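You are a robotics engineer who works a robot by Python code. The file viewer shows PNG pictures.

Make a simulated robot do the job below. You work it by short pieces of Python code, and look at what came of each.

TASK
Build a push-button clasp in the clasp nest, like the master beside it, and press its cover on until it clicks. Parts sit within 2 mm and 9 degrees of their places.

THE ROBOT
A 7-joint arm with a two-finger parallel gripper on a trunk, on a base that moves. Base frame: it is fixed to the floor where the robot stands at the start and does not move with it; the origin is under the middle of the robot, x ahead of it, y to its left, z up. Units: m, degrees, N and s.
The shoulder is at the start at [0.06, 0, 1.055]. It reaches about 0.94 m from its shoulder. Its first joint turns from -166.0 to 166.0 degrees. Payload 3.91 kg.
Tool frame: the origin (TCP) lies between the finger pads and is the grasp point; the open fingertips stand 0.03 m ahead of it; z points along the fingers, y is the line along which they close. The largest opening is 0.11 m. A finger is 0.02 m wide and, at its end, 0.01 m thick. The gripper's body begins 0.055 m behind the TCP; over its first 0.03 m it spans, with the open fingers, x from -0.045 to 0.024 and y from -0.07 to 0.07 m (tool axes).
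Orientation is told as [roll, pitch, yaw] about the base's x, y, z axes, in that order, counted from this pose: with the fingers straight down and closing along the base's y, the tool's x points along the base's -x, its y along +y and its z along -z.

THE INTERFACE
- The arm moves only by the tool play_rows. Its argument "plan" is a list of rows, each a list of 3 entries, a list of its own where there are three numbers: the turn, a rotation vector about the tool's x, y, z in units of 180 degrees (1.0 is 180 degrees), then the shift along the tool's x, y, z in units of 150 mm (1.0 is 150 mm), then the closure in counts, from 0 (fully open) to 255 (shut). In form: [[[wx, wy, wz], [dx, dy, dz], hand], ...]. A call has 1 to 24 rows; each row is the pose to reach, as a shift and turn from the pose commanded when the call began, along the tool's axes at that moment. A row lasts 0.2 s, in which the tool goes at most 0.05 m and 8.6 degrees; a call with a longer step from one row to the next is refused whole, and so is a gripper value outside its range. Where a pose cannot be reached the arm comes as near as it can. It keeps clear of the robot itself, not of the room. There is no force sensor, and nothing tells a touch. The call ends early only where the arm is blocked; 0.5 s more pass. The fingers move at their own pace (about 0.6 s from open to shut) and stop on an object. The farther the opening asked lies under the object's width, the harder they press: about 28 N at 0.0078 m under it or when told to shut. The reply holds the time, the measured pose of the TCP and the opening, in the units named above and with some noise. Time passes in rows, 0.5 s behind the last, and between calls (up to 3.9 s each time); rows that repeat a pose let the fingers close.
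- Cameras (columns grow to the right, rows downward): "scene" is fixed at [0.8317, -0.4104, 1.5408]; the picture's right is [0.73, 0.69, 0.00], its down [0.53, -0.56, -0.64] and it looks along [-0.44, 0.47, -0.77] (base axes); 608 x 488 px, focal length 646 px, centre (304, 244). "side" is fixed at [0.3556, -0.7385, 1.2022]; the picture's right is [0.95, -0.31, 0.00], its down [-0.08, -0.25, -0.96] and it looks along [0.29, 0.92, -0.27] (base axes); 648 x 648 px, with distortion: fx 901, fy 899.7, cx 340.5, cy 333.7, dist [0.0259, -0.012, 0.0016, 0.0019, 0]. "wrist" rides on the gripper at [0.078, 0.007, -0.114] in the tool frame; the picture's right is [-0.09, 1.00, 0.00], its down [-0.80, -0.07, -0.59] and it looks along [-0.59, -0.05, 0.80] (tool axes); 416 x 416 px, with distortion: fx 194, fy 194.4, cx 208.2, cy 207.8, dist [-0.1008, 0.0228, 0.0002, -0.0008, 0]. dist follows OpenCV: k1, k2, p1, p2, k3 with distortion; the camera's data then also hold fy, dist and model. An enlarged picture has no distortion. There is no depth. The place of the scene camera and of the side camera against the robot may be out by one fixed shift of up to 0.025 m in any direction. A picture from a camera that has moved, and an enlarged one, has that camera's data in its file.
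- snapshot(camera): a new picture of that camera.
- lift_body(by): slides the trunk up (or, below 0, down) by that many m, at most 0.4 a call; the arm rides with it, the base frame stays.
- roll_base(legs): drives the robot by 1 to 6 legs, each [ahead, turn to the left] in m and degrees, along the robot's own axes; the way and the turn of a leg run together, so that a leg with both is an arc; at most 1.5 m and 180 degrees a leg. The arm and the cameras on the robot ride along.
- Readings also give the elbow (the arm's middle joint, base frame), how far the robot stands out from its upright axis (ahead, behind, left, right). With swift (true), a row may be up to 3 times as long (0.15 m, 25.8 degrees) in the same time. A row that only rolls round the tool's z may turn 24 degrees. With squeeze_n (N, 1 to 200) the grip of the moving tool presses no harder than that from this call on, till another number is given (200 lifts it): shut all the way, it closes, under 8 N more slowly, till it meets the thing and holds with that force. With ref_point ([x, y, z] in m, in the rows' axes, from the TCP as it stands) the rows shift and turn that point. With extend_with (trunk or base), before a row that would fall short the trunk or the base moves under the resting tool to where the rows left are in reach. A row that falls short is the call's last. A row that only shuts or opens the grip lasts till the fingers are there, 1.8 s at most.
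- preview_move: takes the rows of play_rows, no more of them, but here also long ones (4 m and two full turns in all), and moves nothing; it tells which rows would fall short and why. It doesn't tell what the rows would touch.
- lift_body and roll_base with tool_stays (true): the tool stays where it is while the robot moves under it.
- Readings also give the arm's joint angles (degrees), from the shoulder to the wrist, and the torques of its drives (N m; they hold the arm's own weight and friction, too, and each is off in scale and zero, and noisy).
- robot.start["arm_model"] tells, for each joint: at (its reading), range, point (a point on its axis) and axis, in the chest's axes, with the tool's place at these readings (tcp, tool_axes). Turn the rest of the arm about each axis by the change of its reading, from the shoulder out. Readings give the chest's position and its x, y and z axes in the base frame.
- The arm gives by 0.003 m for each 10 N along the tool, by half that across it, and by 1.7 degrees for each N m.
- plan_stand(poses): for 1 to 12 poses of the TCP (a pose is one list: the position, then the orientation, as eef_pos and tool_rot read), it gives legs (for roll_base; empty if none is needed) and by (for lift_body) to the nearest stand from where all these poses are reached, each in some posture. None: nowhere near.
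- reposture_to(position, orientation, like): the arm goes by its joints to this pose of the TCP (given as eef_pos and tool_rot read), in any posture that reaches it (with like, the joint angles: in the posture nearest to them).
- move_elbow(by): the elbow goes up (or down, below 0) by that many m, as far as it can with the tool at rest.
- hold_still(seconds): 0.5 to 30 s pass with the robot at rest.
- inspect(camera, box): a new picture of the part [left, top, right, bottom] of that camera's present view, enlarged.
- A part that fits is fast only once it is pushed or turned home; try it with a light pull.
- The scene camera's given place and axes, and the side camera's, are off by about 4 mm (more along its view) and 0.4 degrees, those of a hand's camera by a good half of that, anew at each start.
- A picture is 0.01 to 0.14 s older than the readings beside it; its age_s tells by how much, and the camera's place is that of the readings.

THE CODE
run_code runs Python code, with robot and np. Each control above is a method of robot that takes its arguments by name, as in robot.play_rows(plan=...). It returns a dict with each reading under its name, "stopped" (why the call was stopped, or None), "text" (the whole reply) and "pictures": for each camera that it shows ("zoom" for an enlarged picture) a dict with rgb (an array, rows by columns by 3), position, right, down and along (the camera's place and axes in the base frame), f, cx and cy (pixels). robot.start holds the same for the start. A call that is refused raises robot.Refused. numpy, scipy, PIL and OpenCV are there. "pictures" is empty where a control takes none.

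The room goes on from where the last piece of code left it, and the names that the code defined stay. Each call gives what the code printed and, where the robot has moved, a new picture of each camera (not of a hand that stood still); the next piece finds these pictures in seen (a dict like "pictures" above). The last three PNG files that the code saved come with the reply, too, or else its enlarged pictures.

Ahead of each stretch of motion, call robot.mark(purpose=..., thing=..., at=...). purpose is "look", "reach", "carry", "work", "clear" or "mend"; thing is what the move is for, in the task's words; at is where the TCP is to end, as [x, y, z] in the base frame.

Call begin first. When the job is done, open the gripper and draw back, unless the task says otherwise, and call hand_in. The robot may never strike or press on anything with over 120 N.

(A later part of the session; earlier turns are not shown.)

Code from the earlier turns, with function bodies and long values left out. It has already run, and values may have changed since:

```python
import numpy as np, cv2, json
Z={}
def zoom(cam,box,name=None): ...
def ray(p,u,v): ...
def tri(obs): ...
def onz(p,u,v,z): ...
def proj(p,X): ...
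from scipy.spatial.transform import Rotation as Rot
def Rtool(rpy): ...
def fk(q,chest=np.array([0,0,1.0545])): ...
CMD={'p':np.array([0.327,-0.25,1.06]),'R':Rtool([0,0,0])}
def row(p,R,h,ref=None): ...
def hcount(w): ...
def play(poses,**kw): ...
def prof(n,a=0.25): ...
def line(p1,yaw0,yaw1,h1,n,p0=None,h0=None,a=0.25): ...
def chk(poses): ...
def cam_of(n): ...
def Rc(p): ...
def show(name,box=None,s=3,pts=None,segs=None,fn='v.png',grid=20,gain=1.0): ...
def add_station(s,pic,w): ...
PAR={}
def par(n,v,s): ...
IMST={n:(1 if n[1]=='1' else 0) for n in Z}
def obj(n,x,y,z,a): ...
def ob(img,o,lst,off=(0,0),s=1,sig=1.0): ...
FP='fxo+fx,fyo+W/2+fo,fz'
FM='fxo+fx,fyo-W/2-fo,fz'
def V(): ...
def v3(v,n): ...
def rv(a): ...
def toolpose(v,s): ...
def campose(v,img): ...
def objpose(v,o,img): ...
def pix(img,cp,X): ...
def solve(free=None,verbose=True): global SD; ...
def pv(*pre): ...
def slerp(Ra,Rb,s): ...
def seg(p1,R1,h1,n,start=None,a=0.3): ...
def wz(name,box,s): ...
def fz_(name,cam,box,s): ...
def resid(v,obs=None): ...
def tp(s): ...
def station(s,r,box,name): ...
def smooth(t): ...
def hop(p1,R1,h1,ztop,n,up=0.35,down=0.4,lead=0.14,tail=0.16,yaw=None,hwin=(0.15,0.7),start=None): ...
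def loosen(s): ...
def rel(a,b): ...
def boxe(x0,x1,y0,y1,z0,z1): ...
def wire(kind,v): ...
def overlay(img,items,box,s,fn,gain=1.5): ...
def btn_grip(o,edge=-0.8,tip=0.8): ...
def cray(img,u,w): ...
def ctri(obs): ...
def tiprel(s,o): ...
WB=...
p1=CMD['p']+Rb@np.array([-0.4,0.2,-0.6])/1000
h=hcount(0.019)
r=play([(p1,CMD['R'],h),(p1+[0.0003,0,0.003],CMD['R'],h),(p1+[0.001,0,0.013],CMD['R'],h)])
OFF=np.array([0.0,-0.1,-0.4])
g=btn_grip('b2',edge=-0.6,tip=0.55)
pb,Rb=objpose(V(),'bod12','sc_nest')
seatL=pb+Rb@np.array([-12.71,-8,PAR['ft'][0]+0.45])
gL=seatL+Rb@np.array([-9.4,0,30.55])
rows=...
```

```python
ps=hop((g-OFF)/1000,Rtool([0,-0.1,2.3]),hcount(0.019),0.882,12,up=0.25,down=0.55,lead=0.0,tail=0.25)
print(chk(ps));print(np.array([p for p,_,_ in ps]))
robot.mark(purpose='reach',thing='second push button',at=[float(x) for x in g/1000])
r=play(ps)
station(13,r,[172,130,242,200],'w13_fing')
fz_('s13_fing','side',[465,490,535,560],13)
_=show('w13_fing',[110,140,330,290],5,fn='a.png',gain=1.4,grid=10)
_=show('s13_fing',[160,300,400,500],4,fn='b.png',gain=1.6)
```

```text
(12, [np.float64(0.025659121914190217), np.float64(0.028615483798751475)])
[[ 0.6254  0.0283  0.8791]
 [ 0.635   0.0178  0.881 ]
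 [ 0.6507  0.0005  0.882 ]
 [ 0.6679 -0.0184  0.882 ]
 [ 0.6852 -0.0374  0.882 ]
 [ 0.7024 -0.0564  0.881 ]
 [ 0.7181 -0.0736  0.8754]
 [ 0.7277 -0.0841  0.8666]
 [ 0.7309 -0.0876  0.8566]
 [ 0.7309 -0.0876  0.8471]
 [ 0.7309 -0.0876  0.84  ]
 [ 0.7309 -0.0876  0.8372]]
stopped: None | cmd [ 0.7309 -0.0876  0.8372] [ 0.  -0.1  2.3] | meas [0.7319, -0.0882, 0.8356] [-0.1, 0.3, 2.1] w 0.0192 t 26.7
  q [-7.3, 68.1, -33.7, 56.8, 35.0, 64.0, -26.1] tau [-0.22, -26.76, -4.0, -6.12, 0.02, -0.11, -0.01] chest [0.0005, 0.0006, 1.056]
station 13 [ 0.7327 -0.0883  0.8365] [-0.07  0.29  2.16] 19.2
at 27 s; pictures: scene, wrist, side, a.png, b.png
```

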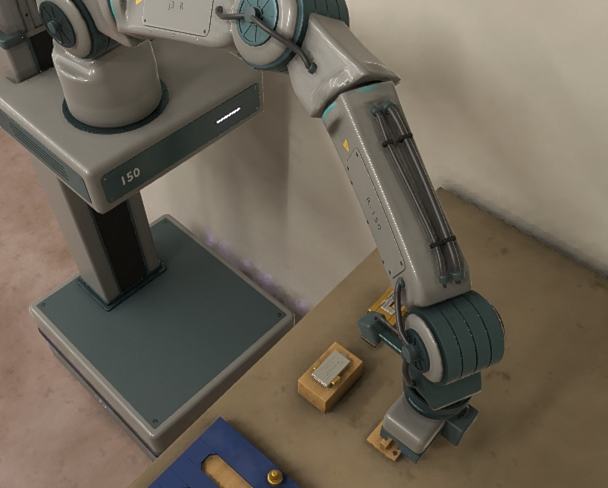

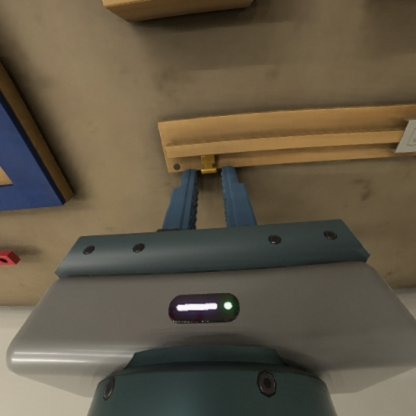

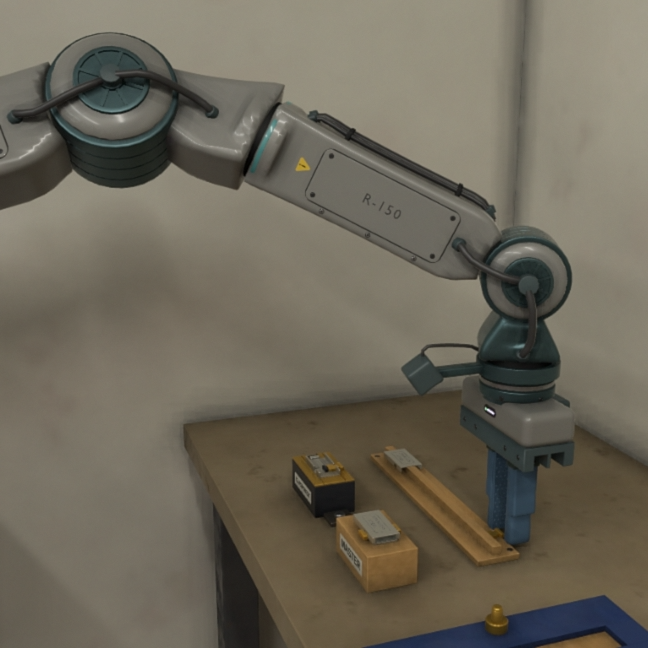

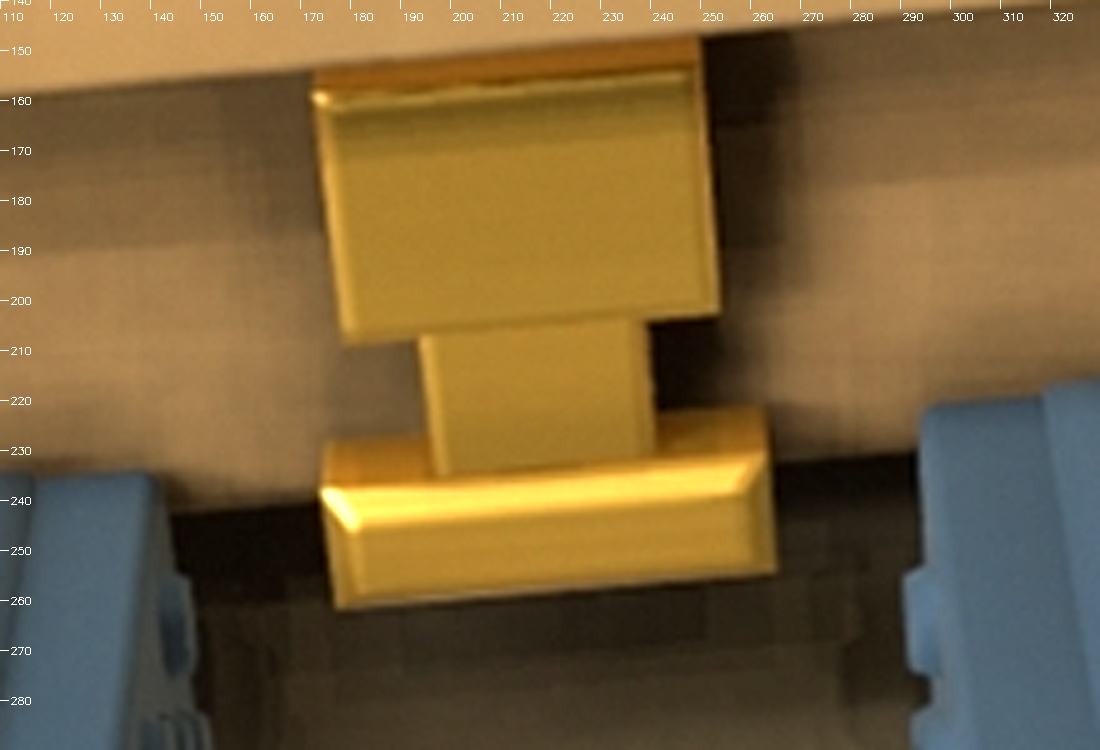

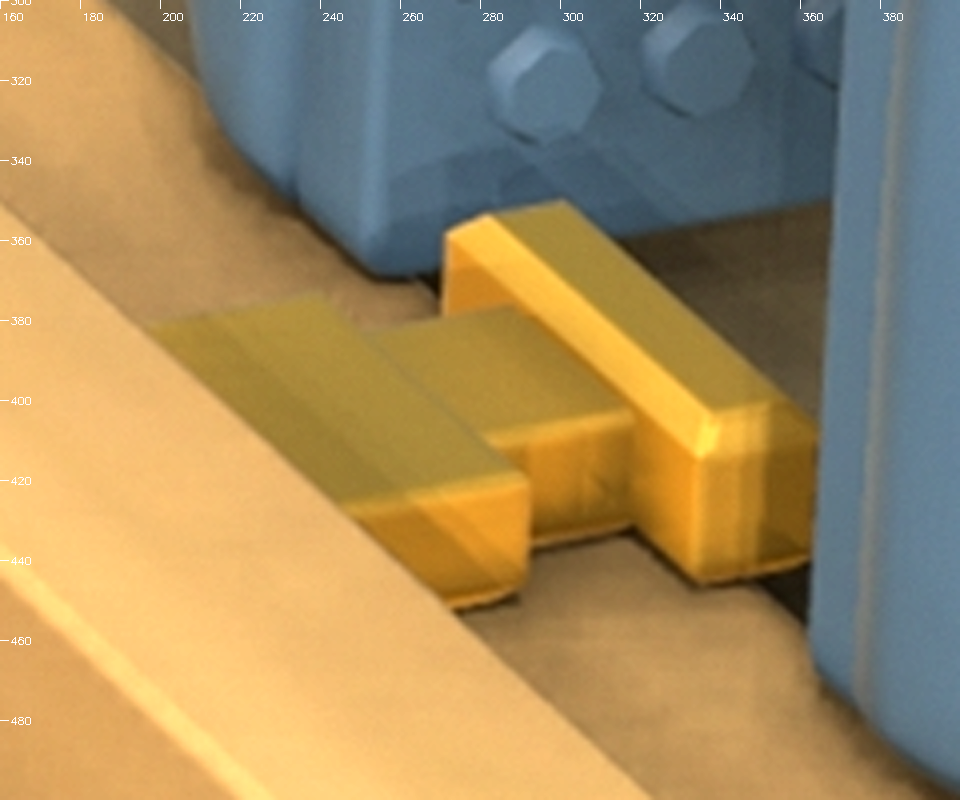

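```python
ob('w13_fing','b2',[('-nk,-blw,kh',343,348),('-nk,blw,kh',722,315),('-nk,-kw,kh',418,337),('-nk,kw,kh',649,317),('0,-hw,0',325,441),('0,hw,0',766,406),('0,-hw,hs',320,488),('ht,-hw,hs',335,611),('ht,hw,hs',779,573)],(110,140),5)
ob('w13_fing','tool',[(FM,155,471),(FP,919,405)],(110,140),5)
ob('s13_fing','tool',[(FP,373,278),(FM,809,657)],(160,300),4)
ob('s13_fing','b2',[('-nk,-blw,kh',531,475),('0,-hw,hs',699,456),('0,hw,hs',445,232),('0,-hw,0',696,585),('0,-kw,kh',634,409)],(160,300),4)
solve()
tp(13);tiprel(13,'b2');pv('b2')
```

```text
rms 0.4881793375340775
  big w6_body nest sw,pl,sh [-2.5 -0.9]
tool 13 [732.03 -87.89 836.09] [-0.12  0.3   2.14] tip mid [731.59 -88.14 806.11]
finger edge in b2 [ 0.03 -0.29 -0.  ] [-0.12  0.3  -0.03]
b2_x=721.55±0.30 b2_y=-88.22±0.29 b2_z=806.16±0.57 b2_a=2.17±0.19
at 27 s; pictures: none, as the robot has not moved
```

```python
p1=CMD['p']+np.array([-0.0004,0.0002,0.0002]);R1=CMD['R']
r=play([(p1,R1,CMD['h']),(p1,R1,255)],squeeze_n=12)
station(14,r,[172,125,242,195],'w14_fing')
fz_('s14_fing','side',[465,490,535,560],14)
_=show('w14_fing',[85,60,305,305],4,fn='a.png',gain=1.4,grid=10)
_=show('s14_fing',[160,300,400,500],4,fn='b.png',gain=1.6)
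```

```text
stopped: None | cmd [ 0.7305 -0.0874  0.8374] [ 0.  -0.1  2.3] | meas [0.7313, -0.0873, 0.8373] [-0.1, 0.2, 2.1] w 0.0115 t 27.6
  q [-7.3, 68.1, -33.7, 56.8, 34.9, 64.1, -26.1] tau [-0.08, -26.0, -4.1, -6.35, -0.08, -0.01, 0.01] chest [0.0005, 0.0006, 1.0559]
station 14 [ 0.7319 -0.0876  0.838 ] [-0.1   0.32  2.25] 11.5
at 28 s; pictures: scene, wrist, side, a.png, b.png
```

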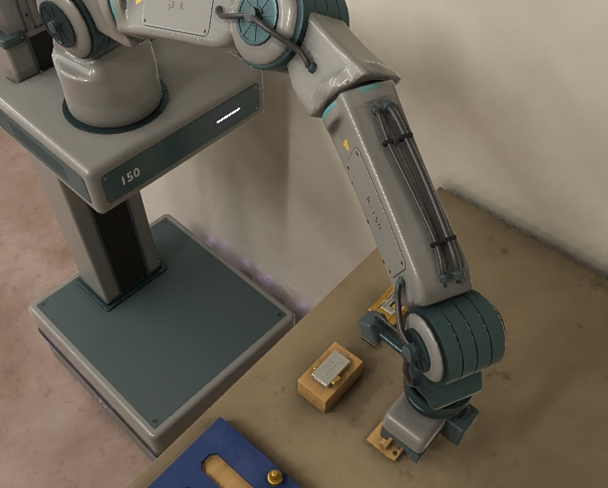

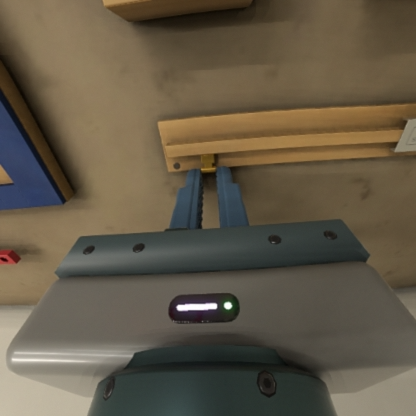

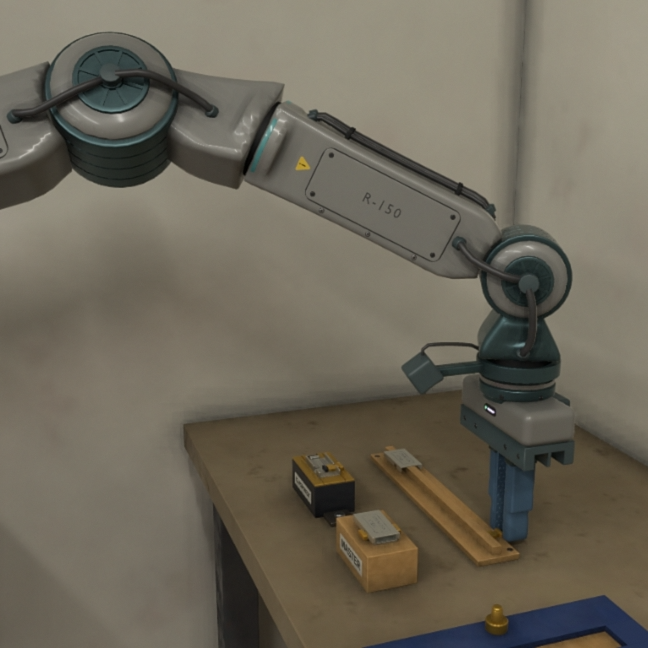

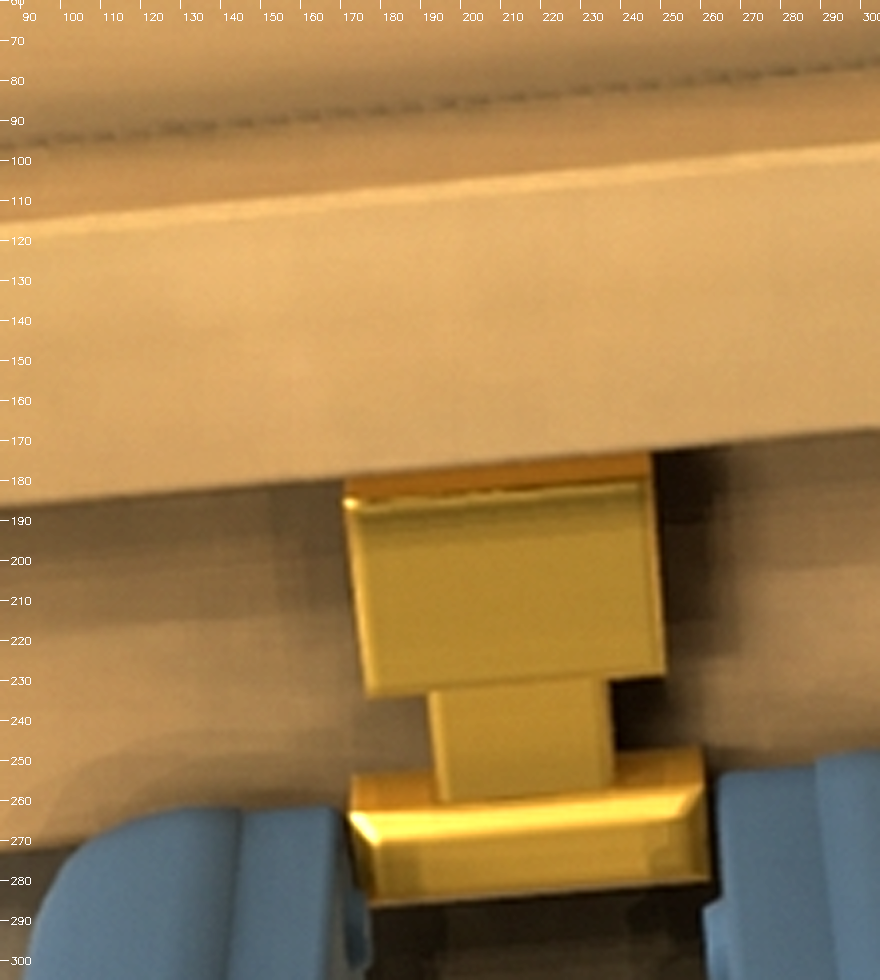

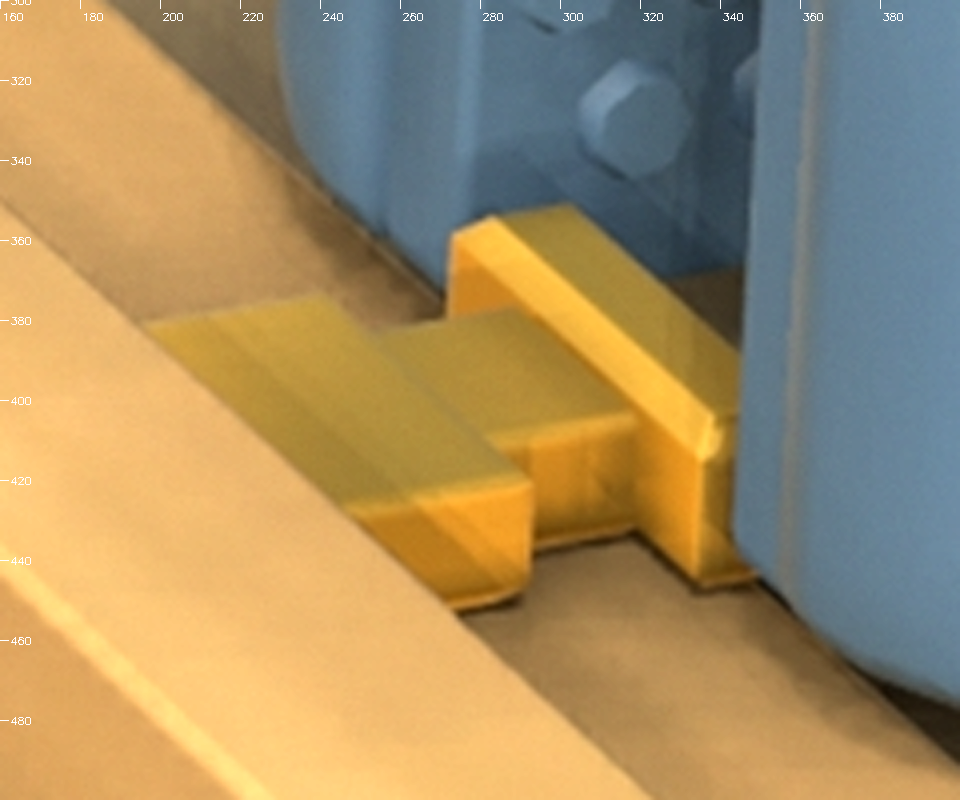

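```python
p0=CMD['p'].copy();tgt=np.array([0.5754,0.0295,0.8732]);n=24
steps=np.array([0,3.5]+[8.5]*20+[5.2,1.55]);ang=np.cumsum(steps);print(ang[-1])
ps=[]
for i in range(n):
    t=(i+1)/n;s=smooth((t-0.1)/0.82)
    p=p0+(tgt-p0)*s
    p[2]=p0[2]+(0.889-p0[2])*smooth(t/0.3)+(tgt[2]-0.889)*smooth((t-0.72)/0.28)
    ps.append((p,Rot.from_euler('y',-0.1,degrees=True).as_matrix()@Rtool([0,0,2.3-ang[i]]),255))
print(chk(ps));print(np.c_[np.array([p for p,_,_ in ps]),ang])
print(robot.preview_move(plan=[row(*q) for q in ps])['text'])
```

```text
180.25
(24, [np.float64(0.014782906609991051), np.float64(8.500000000000012)])
[[  0.7305  -0.0874   0.8401   0.    ]
 [  0.7305  -0.0874   0.8471   3.5   ]
 [  0.7301  -0.0871   0.8568  12.    ]
 [  0.7276  -0.0852   0.8675  20.5   ]
 [  0.7231  -0.0819   0.8775  29.    ]
 [  0.7168  -0.0771   0.8852  37.5   ]
 [  0.7091  -0.0713   0.8889  46.    ]
 [  0.7     -0.0644   0.889   54.5   ]
 [  0.6899  -0.0568   0.889   63.    ]
 [  0.679   -0.0486   0.889   71.5   ]
 [  0.6675  -0.04     0.889   80.    ]
 [  0.6558  -0.0311   0.889   88.5   ]
 [  0.644   -0.0222   0.889   97.    ]
 [  0.6324  -0.0134   0.889  105.5   ]
 [  0.6212  -0.005    0.889  114.    ]
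 [  0.6107   0.0029   0.889  122.5   ]
 [  0.6011   0.0101   0.889  131.    ]
 [  0.5926   0.0165   0.8885 139.5   ]
 [  0.5856   0.0218   0.8864 148.    ]
 [  0.5802   0.0259   0.8833 156.5   ]
 [  0.5768   0.0285   0.8798 165.    ]
 [  0.5754   0.0295   0.8766 173.5   ]
 [  0.5754   0.0295   0.8741 178.7   ]
 [  0.5754   0.0295   0.8732 180.25  ]]
every row is in reach
at 28 s; pictures: scene, wrist, side
```

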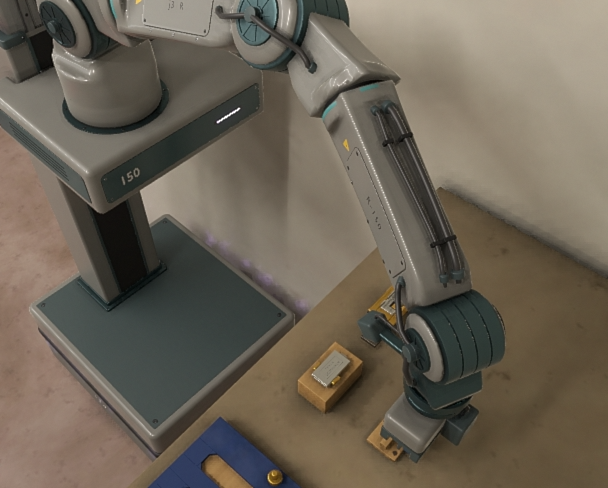

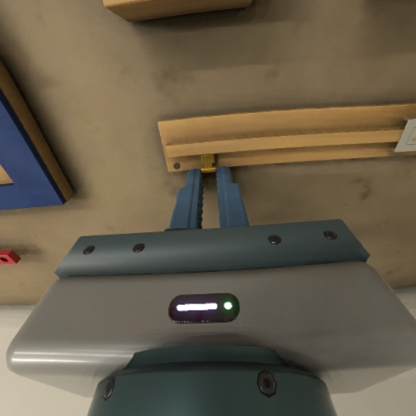

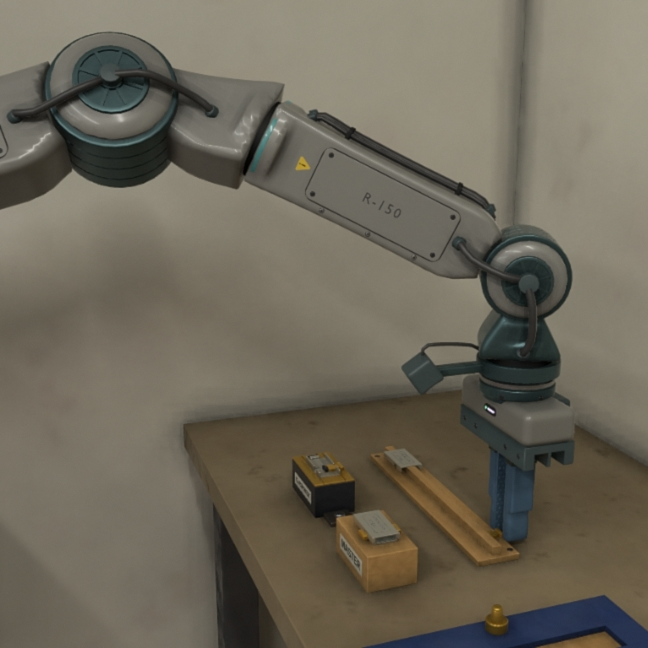

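```python
ang[-1]=179.9
ps=[(p,Rot.from_euler('y',-0.1,degrees=True).as_matrix()@Rtool([0,0,2.3-a]),255) for (p,_,_),a in zip(ps,ang)]
print(row(*ps[-2]),row(*ps[-1]))
robot.mark(purpose='carry',thing='second push button',at=[0.5754,0.0295,0.865])
r=play(ps)
station(15,r,[172,125,242,195],'w15_fing')
fz_('s15_fing','side',[283,430,353,500],15)
fz_('c15_fing','scene',[350,262,430,326],15);
```

```text
[[1.0923998035579738e-06, -3.4760725377018284e-05, 0.9927777577166214], [1.0015662649708157, 0.8204320962308981, -0.24669839640876778], 255.0] [[7.331770679360092e-07, -3.5001507665870956e-05, 0.999444424375186], [1.0015772664479392, 0.8204320962308981, -0.24039502073330193], 255.0]
stopped: None | cmd [0.5754 0.0295 0.8732] [   0.     0.1 -177.6] | meas [0.5748, 0.0238, 0.8738] [-0.2, 0.2, -177.7] w 0.0114 t 32.8
  q [-46.7, 61.8, -66.2, 102.5, 64.5, 63.2, 133.9] tau [-8.31, -8.97, -7.54, -3.39, -0.11, 0.01, 0.0] chest [-0.0002, -0.0046, 1.0543]
station 15 [0.5745 0.0226 0.8746] [  -0.35    0.23 -177.61] 11.4
at 33 s; pictures: scene, wrist, side, 107_zoom.png, 108_zoom.png, 109_zoom.png
```

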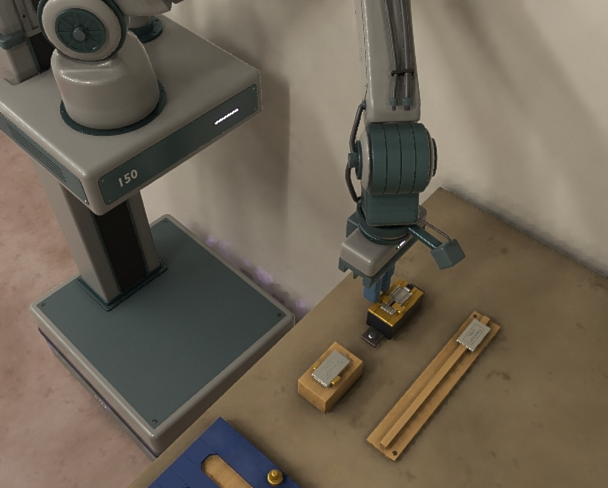

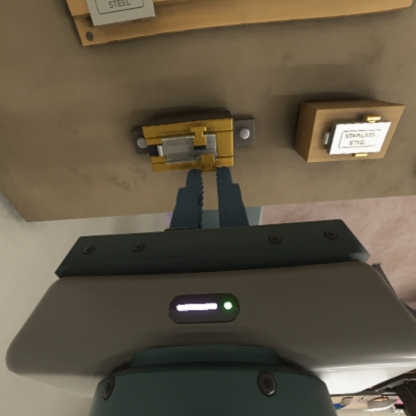

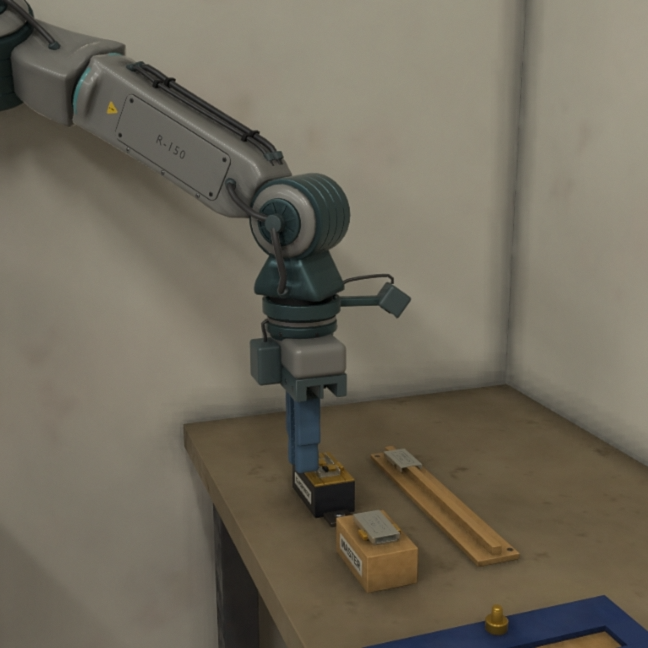

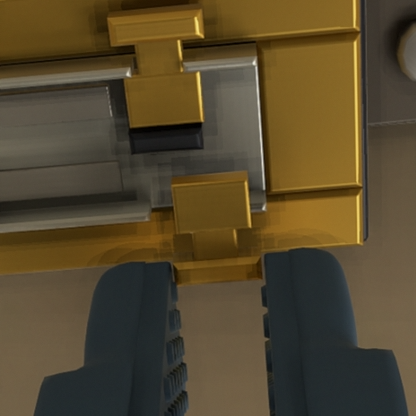

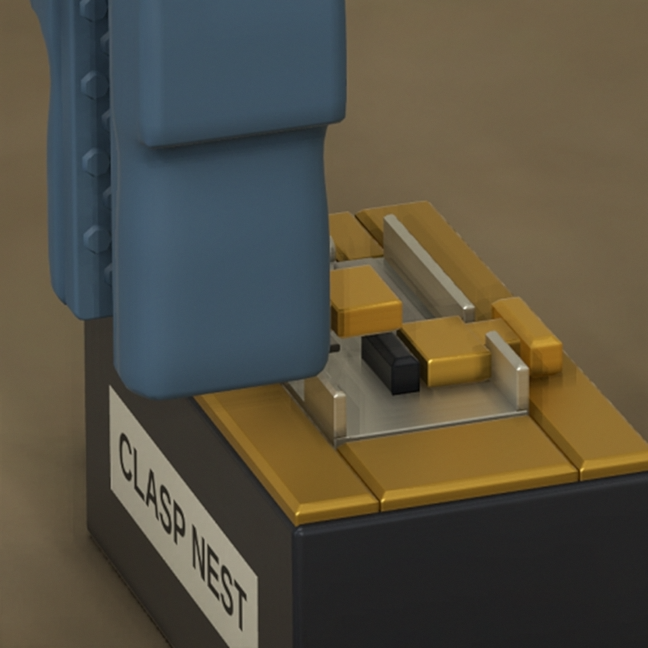

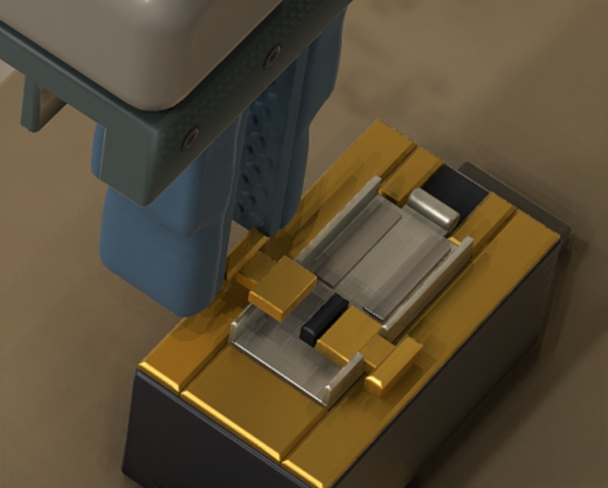

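```python
print(r['text'])
Z['s_full']=seen['side'];IMST['s_full']=15
# wall base line and corner from the fixed cameras
v=V()
print('table far-left corner',tri([(seen['scene'],440,187),(seen['side'],184,424)]))
print('table far-right corner',onz(seen['side'],508,385,0.812))
print('wall/floor',[onz(seen['scene'],u,w,0.012) for u,w in[(215,240),(300,303)]])
```

```text
time_s: 32.8
eef_pos: [0.5748, 0.0238, 0.8738]
tool_rot: [-0.2, 0.2, -177.7]
gripper_width: 0.0114
joint angles: [-46.7, 61.8, -66.2, 102.5, 64.5, 63.2, 133.9]
joint torques: [-8.31, -8.97, -7.54, -3.39, -0.11, 0.01, 0.0]
elbow: [0.3222, 0.2226, 1.2201]
joints allow a turn about the tool's z of: [40.0, -360.0]
trunk travel left (down, up): [-0.5, 0.11]
robot x, y, heading: [-0.0012, 0.0051, -0.2]
stands out: [0.678, 0.25, 0.305, 0.258]
chest position: [-0.0002, -0.0046, 1.0543]
chest axes: [[1.0, -0.0029, 0.0007], [0.0029, 1.0, 0.0051], [-0.0007, -0.0051, 1.0]]
table far-left corner (array([0.4866, 0.2692, 0.8126]), [np.float64(0.002557025199259897), np.float64(0.0025570251992600075)])
table far-right corner [0.9214 0.2879 0.812 ]
wall/floor [array([-0.2588,  0.3422,  0.012 ]), array([0.0962, 0.3518, 0.012 ])]
at 33 s; pictures: none, as the robot has not moved
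```

```python
robot.mark(purpose='mend',thing='elbow off the wall',at=[0.5754,0.0295,0.8732])
r=robot.move_elbow(by=0.07)
print(r['text'])
station(16,r,[172,125,242,195],'w16_fing')
fz_('s16_fing','side',[283,430,353,500],16)
fz_('c16_fing','scene',[350,262,430,326],16);
```

```text
time_s: 33.6
eef_pos: [0.5743, 0.0254, 0.8723]
tool_rot: [0.0, 0.0, -177.4]
gripper_width: 0.0114
joint angles: [-46.3, 61.3, -65.4, 102.5, 63.8, 62.4, 134.1]
joint torques: [-5.43, -19.8, -6.96, -2.95, -0.02, 0.0, 0.0]
elbow: [0.3188, 0.2208, 1.2219]
out of reach, approached as far as the arm can: row 1
trunk travel left (down, up): [-0.499, 0.111]
robot x, y, heading: [-0.0013, 0.0051, -0.0]
stands out: [0.678, 0.25, 0.304, 0.258]
chest position: [-0.0005, -0.0032, 1.055]
chest axes: [[1.0, -0.0007, 0.0004], [0.0007, 1.0, 0.0034], [-0.0004, -0.0034, 1.0]]
stopped: the arm was blocked; the commanded pose is now the measured one
station 16 [0.574  0.024  0.8727] [  -0.14    0.02 -177.52] 11.4
at 34 s; pictures: scene, wrist, side, 112_zoom.png, 113_zoom.png, 114_zoom.png
```

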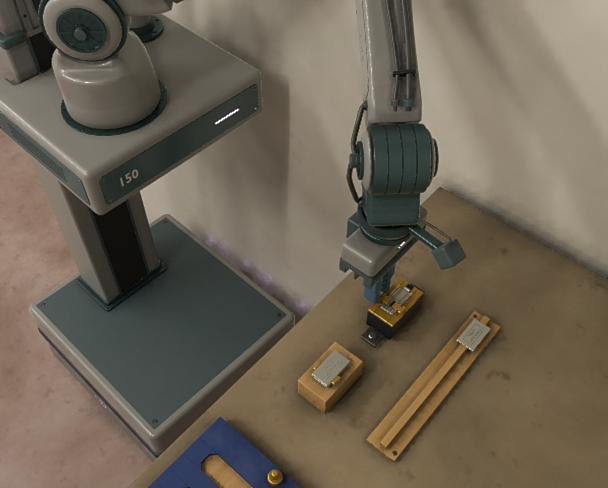

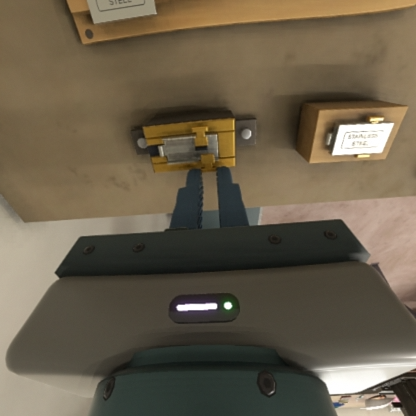

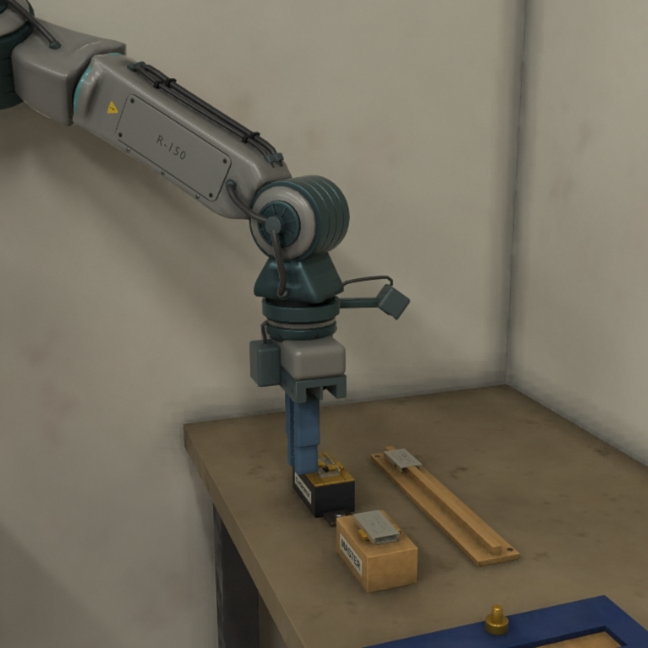

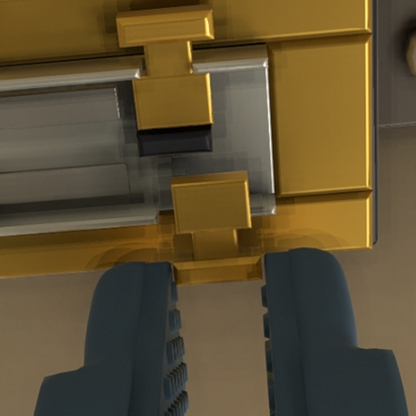

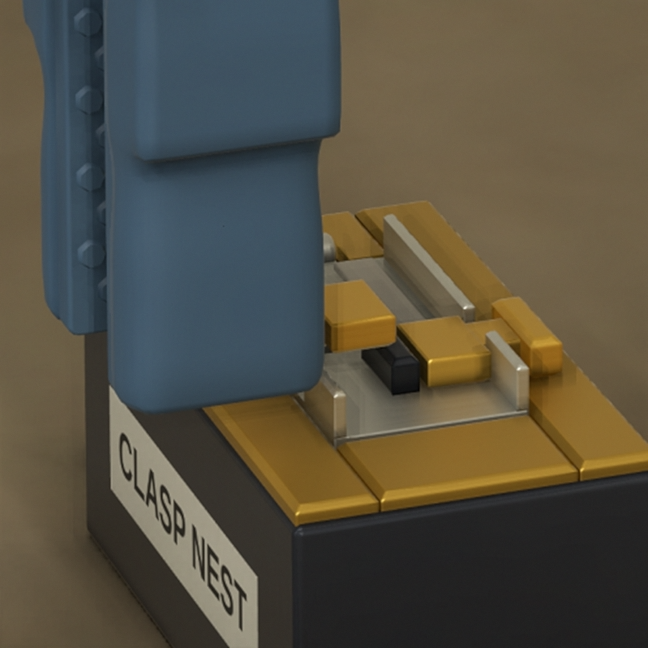

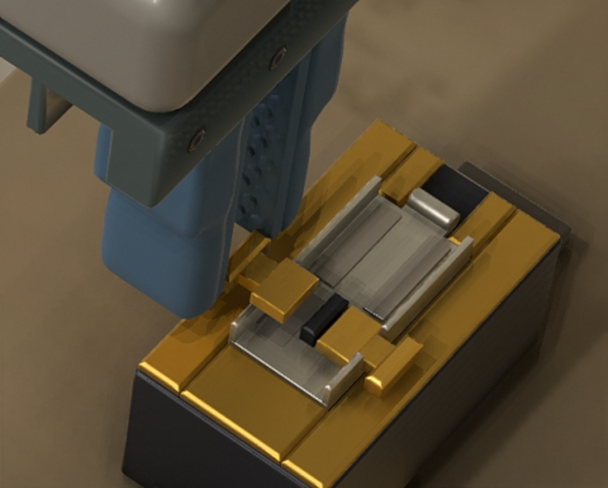

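```python
r=robot.move_elbow(by=0.07)
print(r['text'])
station(17,r,[172,125,242,195],'w17_fing')
fz_('s17_fing','side',[283,430,353,500],17)
fz_('c17_fing','scene',[350,262,430,326],17);
```

```text
time_s: 34.4
eef_pos: [0.5741, 0.0263, 0.8733]
tool_rot: [0.0, 0.0, -177.3]
gripper_width: 0.0114
joint angles: [-46.1, 60.9, -64.9, 102.5, 63.4, 62.1, 134.2]
joint torques: [-3.47, -18.06, -7.45, -3.32, -0.03, 0.0, 0.0]
elbow: [0.3223, 0.2178, 1.2248]
out of reach, approached as far as the arm can: row 1
trunk travel left (down, up): [-0.5, 0.11]
robot x, y, heading: [-0.0012, 0.0051, -0.0]
stands out: [0.678, 0.25, 0.304, 0.258]
chest position: [-0.0006, -0.0018, 1.0554]
chest axes: [[1.0, -0.0008, 0.0003], [0.0008, 1.0, 0.002], [-0.0003, -0.002, 1.0]]
stopped: the arm was blocked; the commanded pose is now the measured one
station 17 [0.5732 0.024  0.8737] [  -0.03   -0.07 -177.35] 11.4
at 34 s; pictures: scene, wrist, side, 117_zoom.png, 118_zoom.png, 119_zoom.png
```

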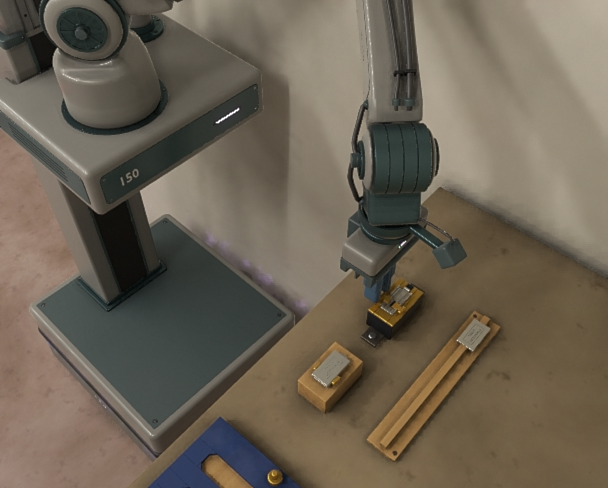

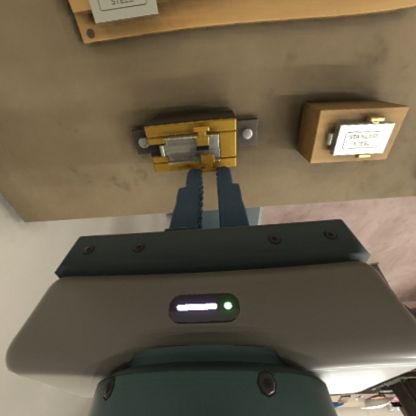

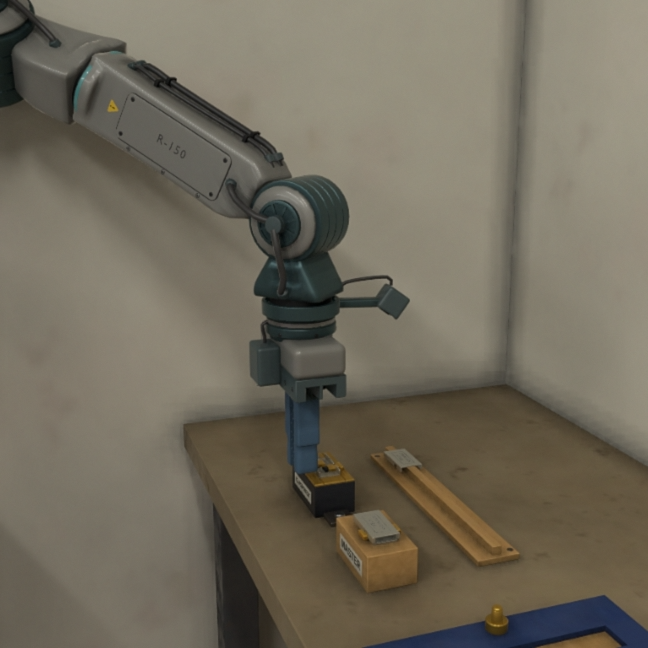

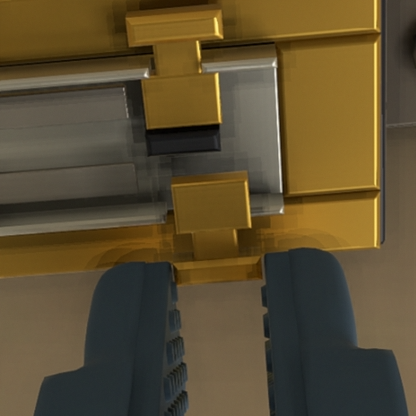

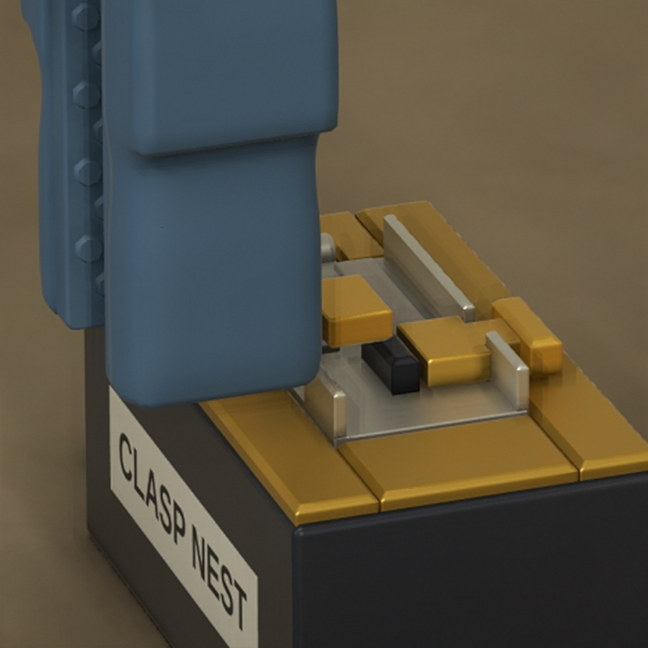

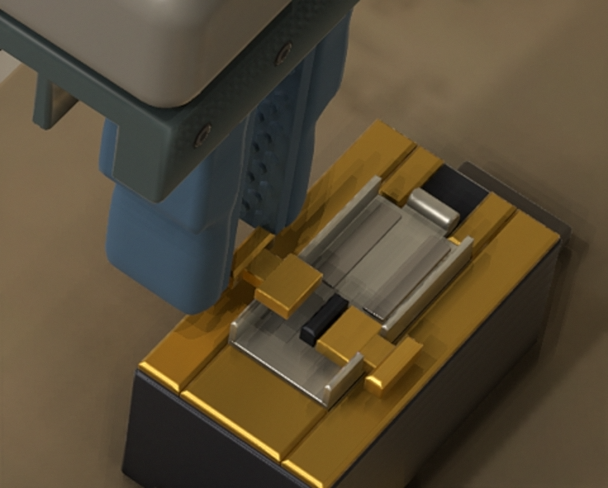

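```python
CMD['p']=np.array([0.5739,0.0256,0.8733]);CMD['R']=Rtool([0,0,-177.33])
robot.mark(purpose='mend',thing='elbow off the wall',at=[0.574,0.0136,0.878])
r=play(seg(CMD['p']+[0,-0.012,0.005],CMD['R'],255,3))
print(r['text'])
if r['stopped'] is None and abs(r['joint torques'][0])<1.2:
    r=robot.move_elbow(by=0.07)
    print(r['text'])
```

```text
stopped: None | cmd [0.5739 0.0136 0.8783] [   0.      0.   -177.33] | meas [0.5743, 0.0151, 0.8763] [0.3, 0.0, -177.2] w 0.0114 t 35.2
  q [-44.9, 60.5, -65.1, 102.6, 62.9, 62.2, 133.0] tau [-0.17, -19.58, -7.64, -3.82, -0.04, 0.11, -0.04] chest [0.0002, 0.0, 1.0551]
time_s: 35.2
eef_pos: [0.5743, 0.0151, 0.8763]
tool_rot: [0.3, 0.0, -177.2]
gripper_width: 0.0114
joint angles: [-44.9, 60.5, -65.1, 102.6, 62.9, 62.2, 133.0]
joint torques: [-0.17, -19.58, -7.64, -3.82, -0.04, 0.11, -0.04]
elbow: [0.3242, 0.2145, 1.2285]
joints allow a turn about the tool's z of: [40.0, -360.0]
trunk travel left (down, up): [-0.5, 0.11]
robot x, y, heading: [-0.0012, 0.0051, -0.0]
stands out: [0.678, 0.25, 0.3, 0.258]
chest position: [0.0002, 0.0, 1.0551]
chest axes: [[1.0, -0.0003, -0.0002], [0.0003, 1.0, -0.0001], [0.0002, 0.0001, 1.0]]
time_s: 36.4
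eef_pos: [0.5741, 0.0153, 0.8762]
tool_rot: [0.3, 0.0, -177.2]
gripper_width: 0.0114
joint angles: [-32.8, 46.8, -43.0, 102.7, 41.9, 47.8, 146.3]
joint torques: [0.55, -19.4, -5.33, -5.0, -0.05, -0.11, 0.01]
elbow: [0.3207, 0.1391, 1.2942]
trunk travel left (down, up): [-0.5, 0.11]
robot x, y, heading: [-0.0012, 0.0051, -0.1]
stands out: [0.678, 0.25, 0.258, 0.258]
chest position: [0.0001, 0.0005, 1.0552]
chest axes: [[1.0, -0.0016, -0.0001], [0.0016, 1.0, -0.0006], [0.0001, 0.0006, 1.0]]
at 36 s; pictures: scene, wrist, side
```

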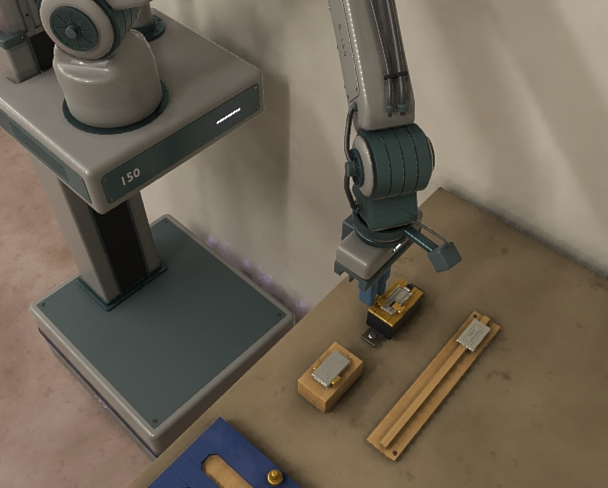

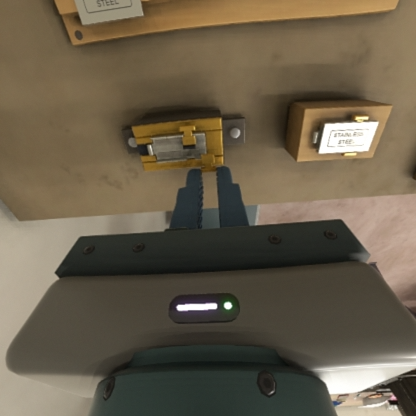

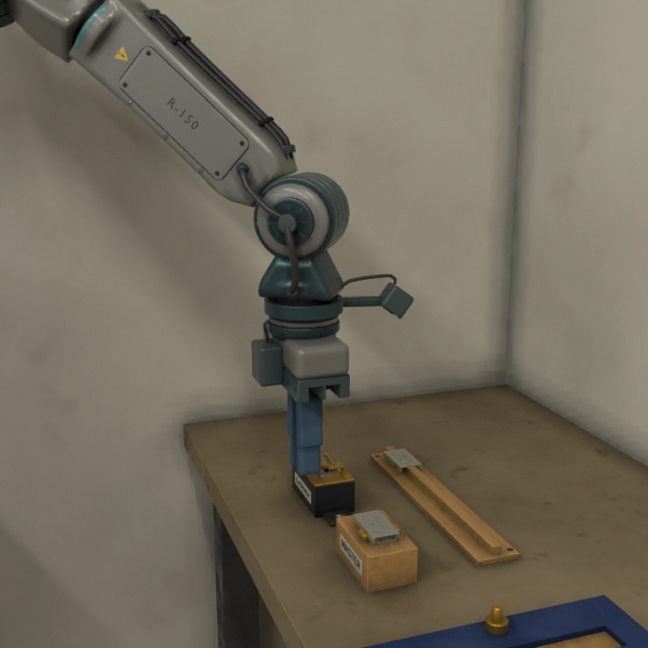

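```python
station(18,r,[160,118,230,188],'w18_fing')
fz_('s18_fing','side',[295,430,365,500],18)
fz_('c18_fing','scene',[350,262,430,326],18);
_=show('w18_fing',[40,40,380,340],3,fn='a.png',gain=1.9,grid=10)
_=show('s18_fing',[200,230,470,450],4,fn='b.png',gain=1.6,grid=10)
_=show('c18_fing',[190,230,440,420],4,fn='c.png',gain=1.7,grid=10)
```

```text
station 18 [0.5737 0.0143 0.8767] [   0.14   -0.05 -177.29] 11.4
at 36 s; pictures: a.png, b.png, c.png
```

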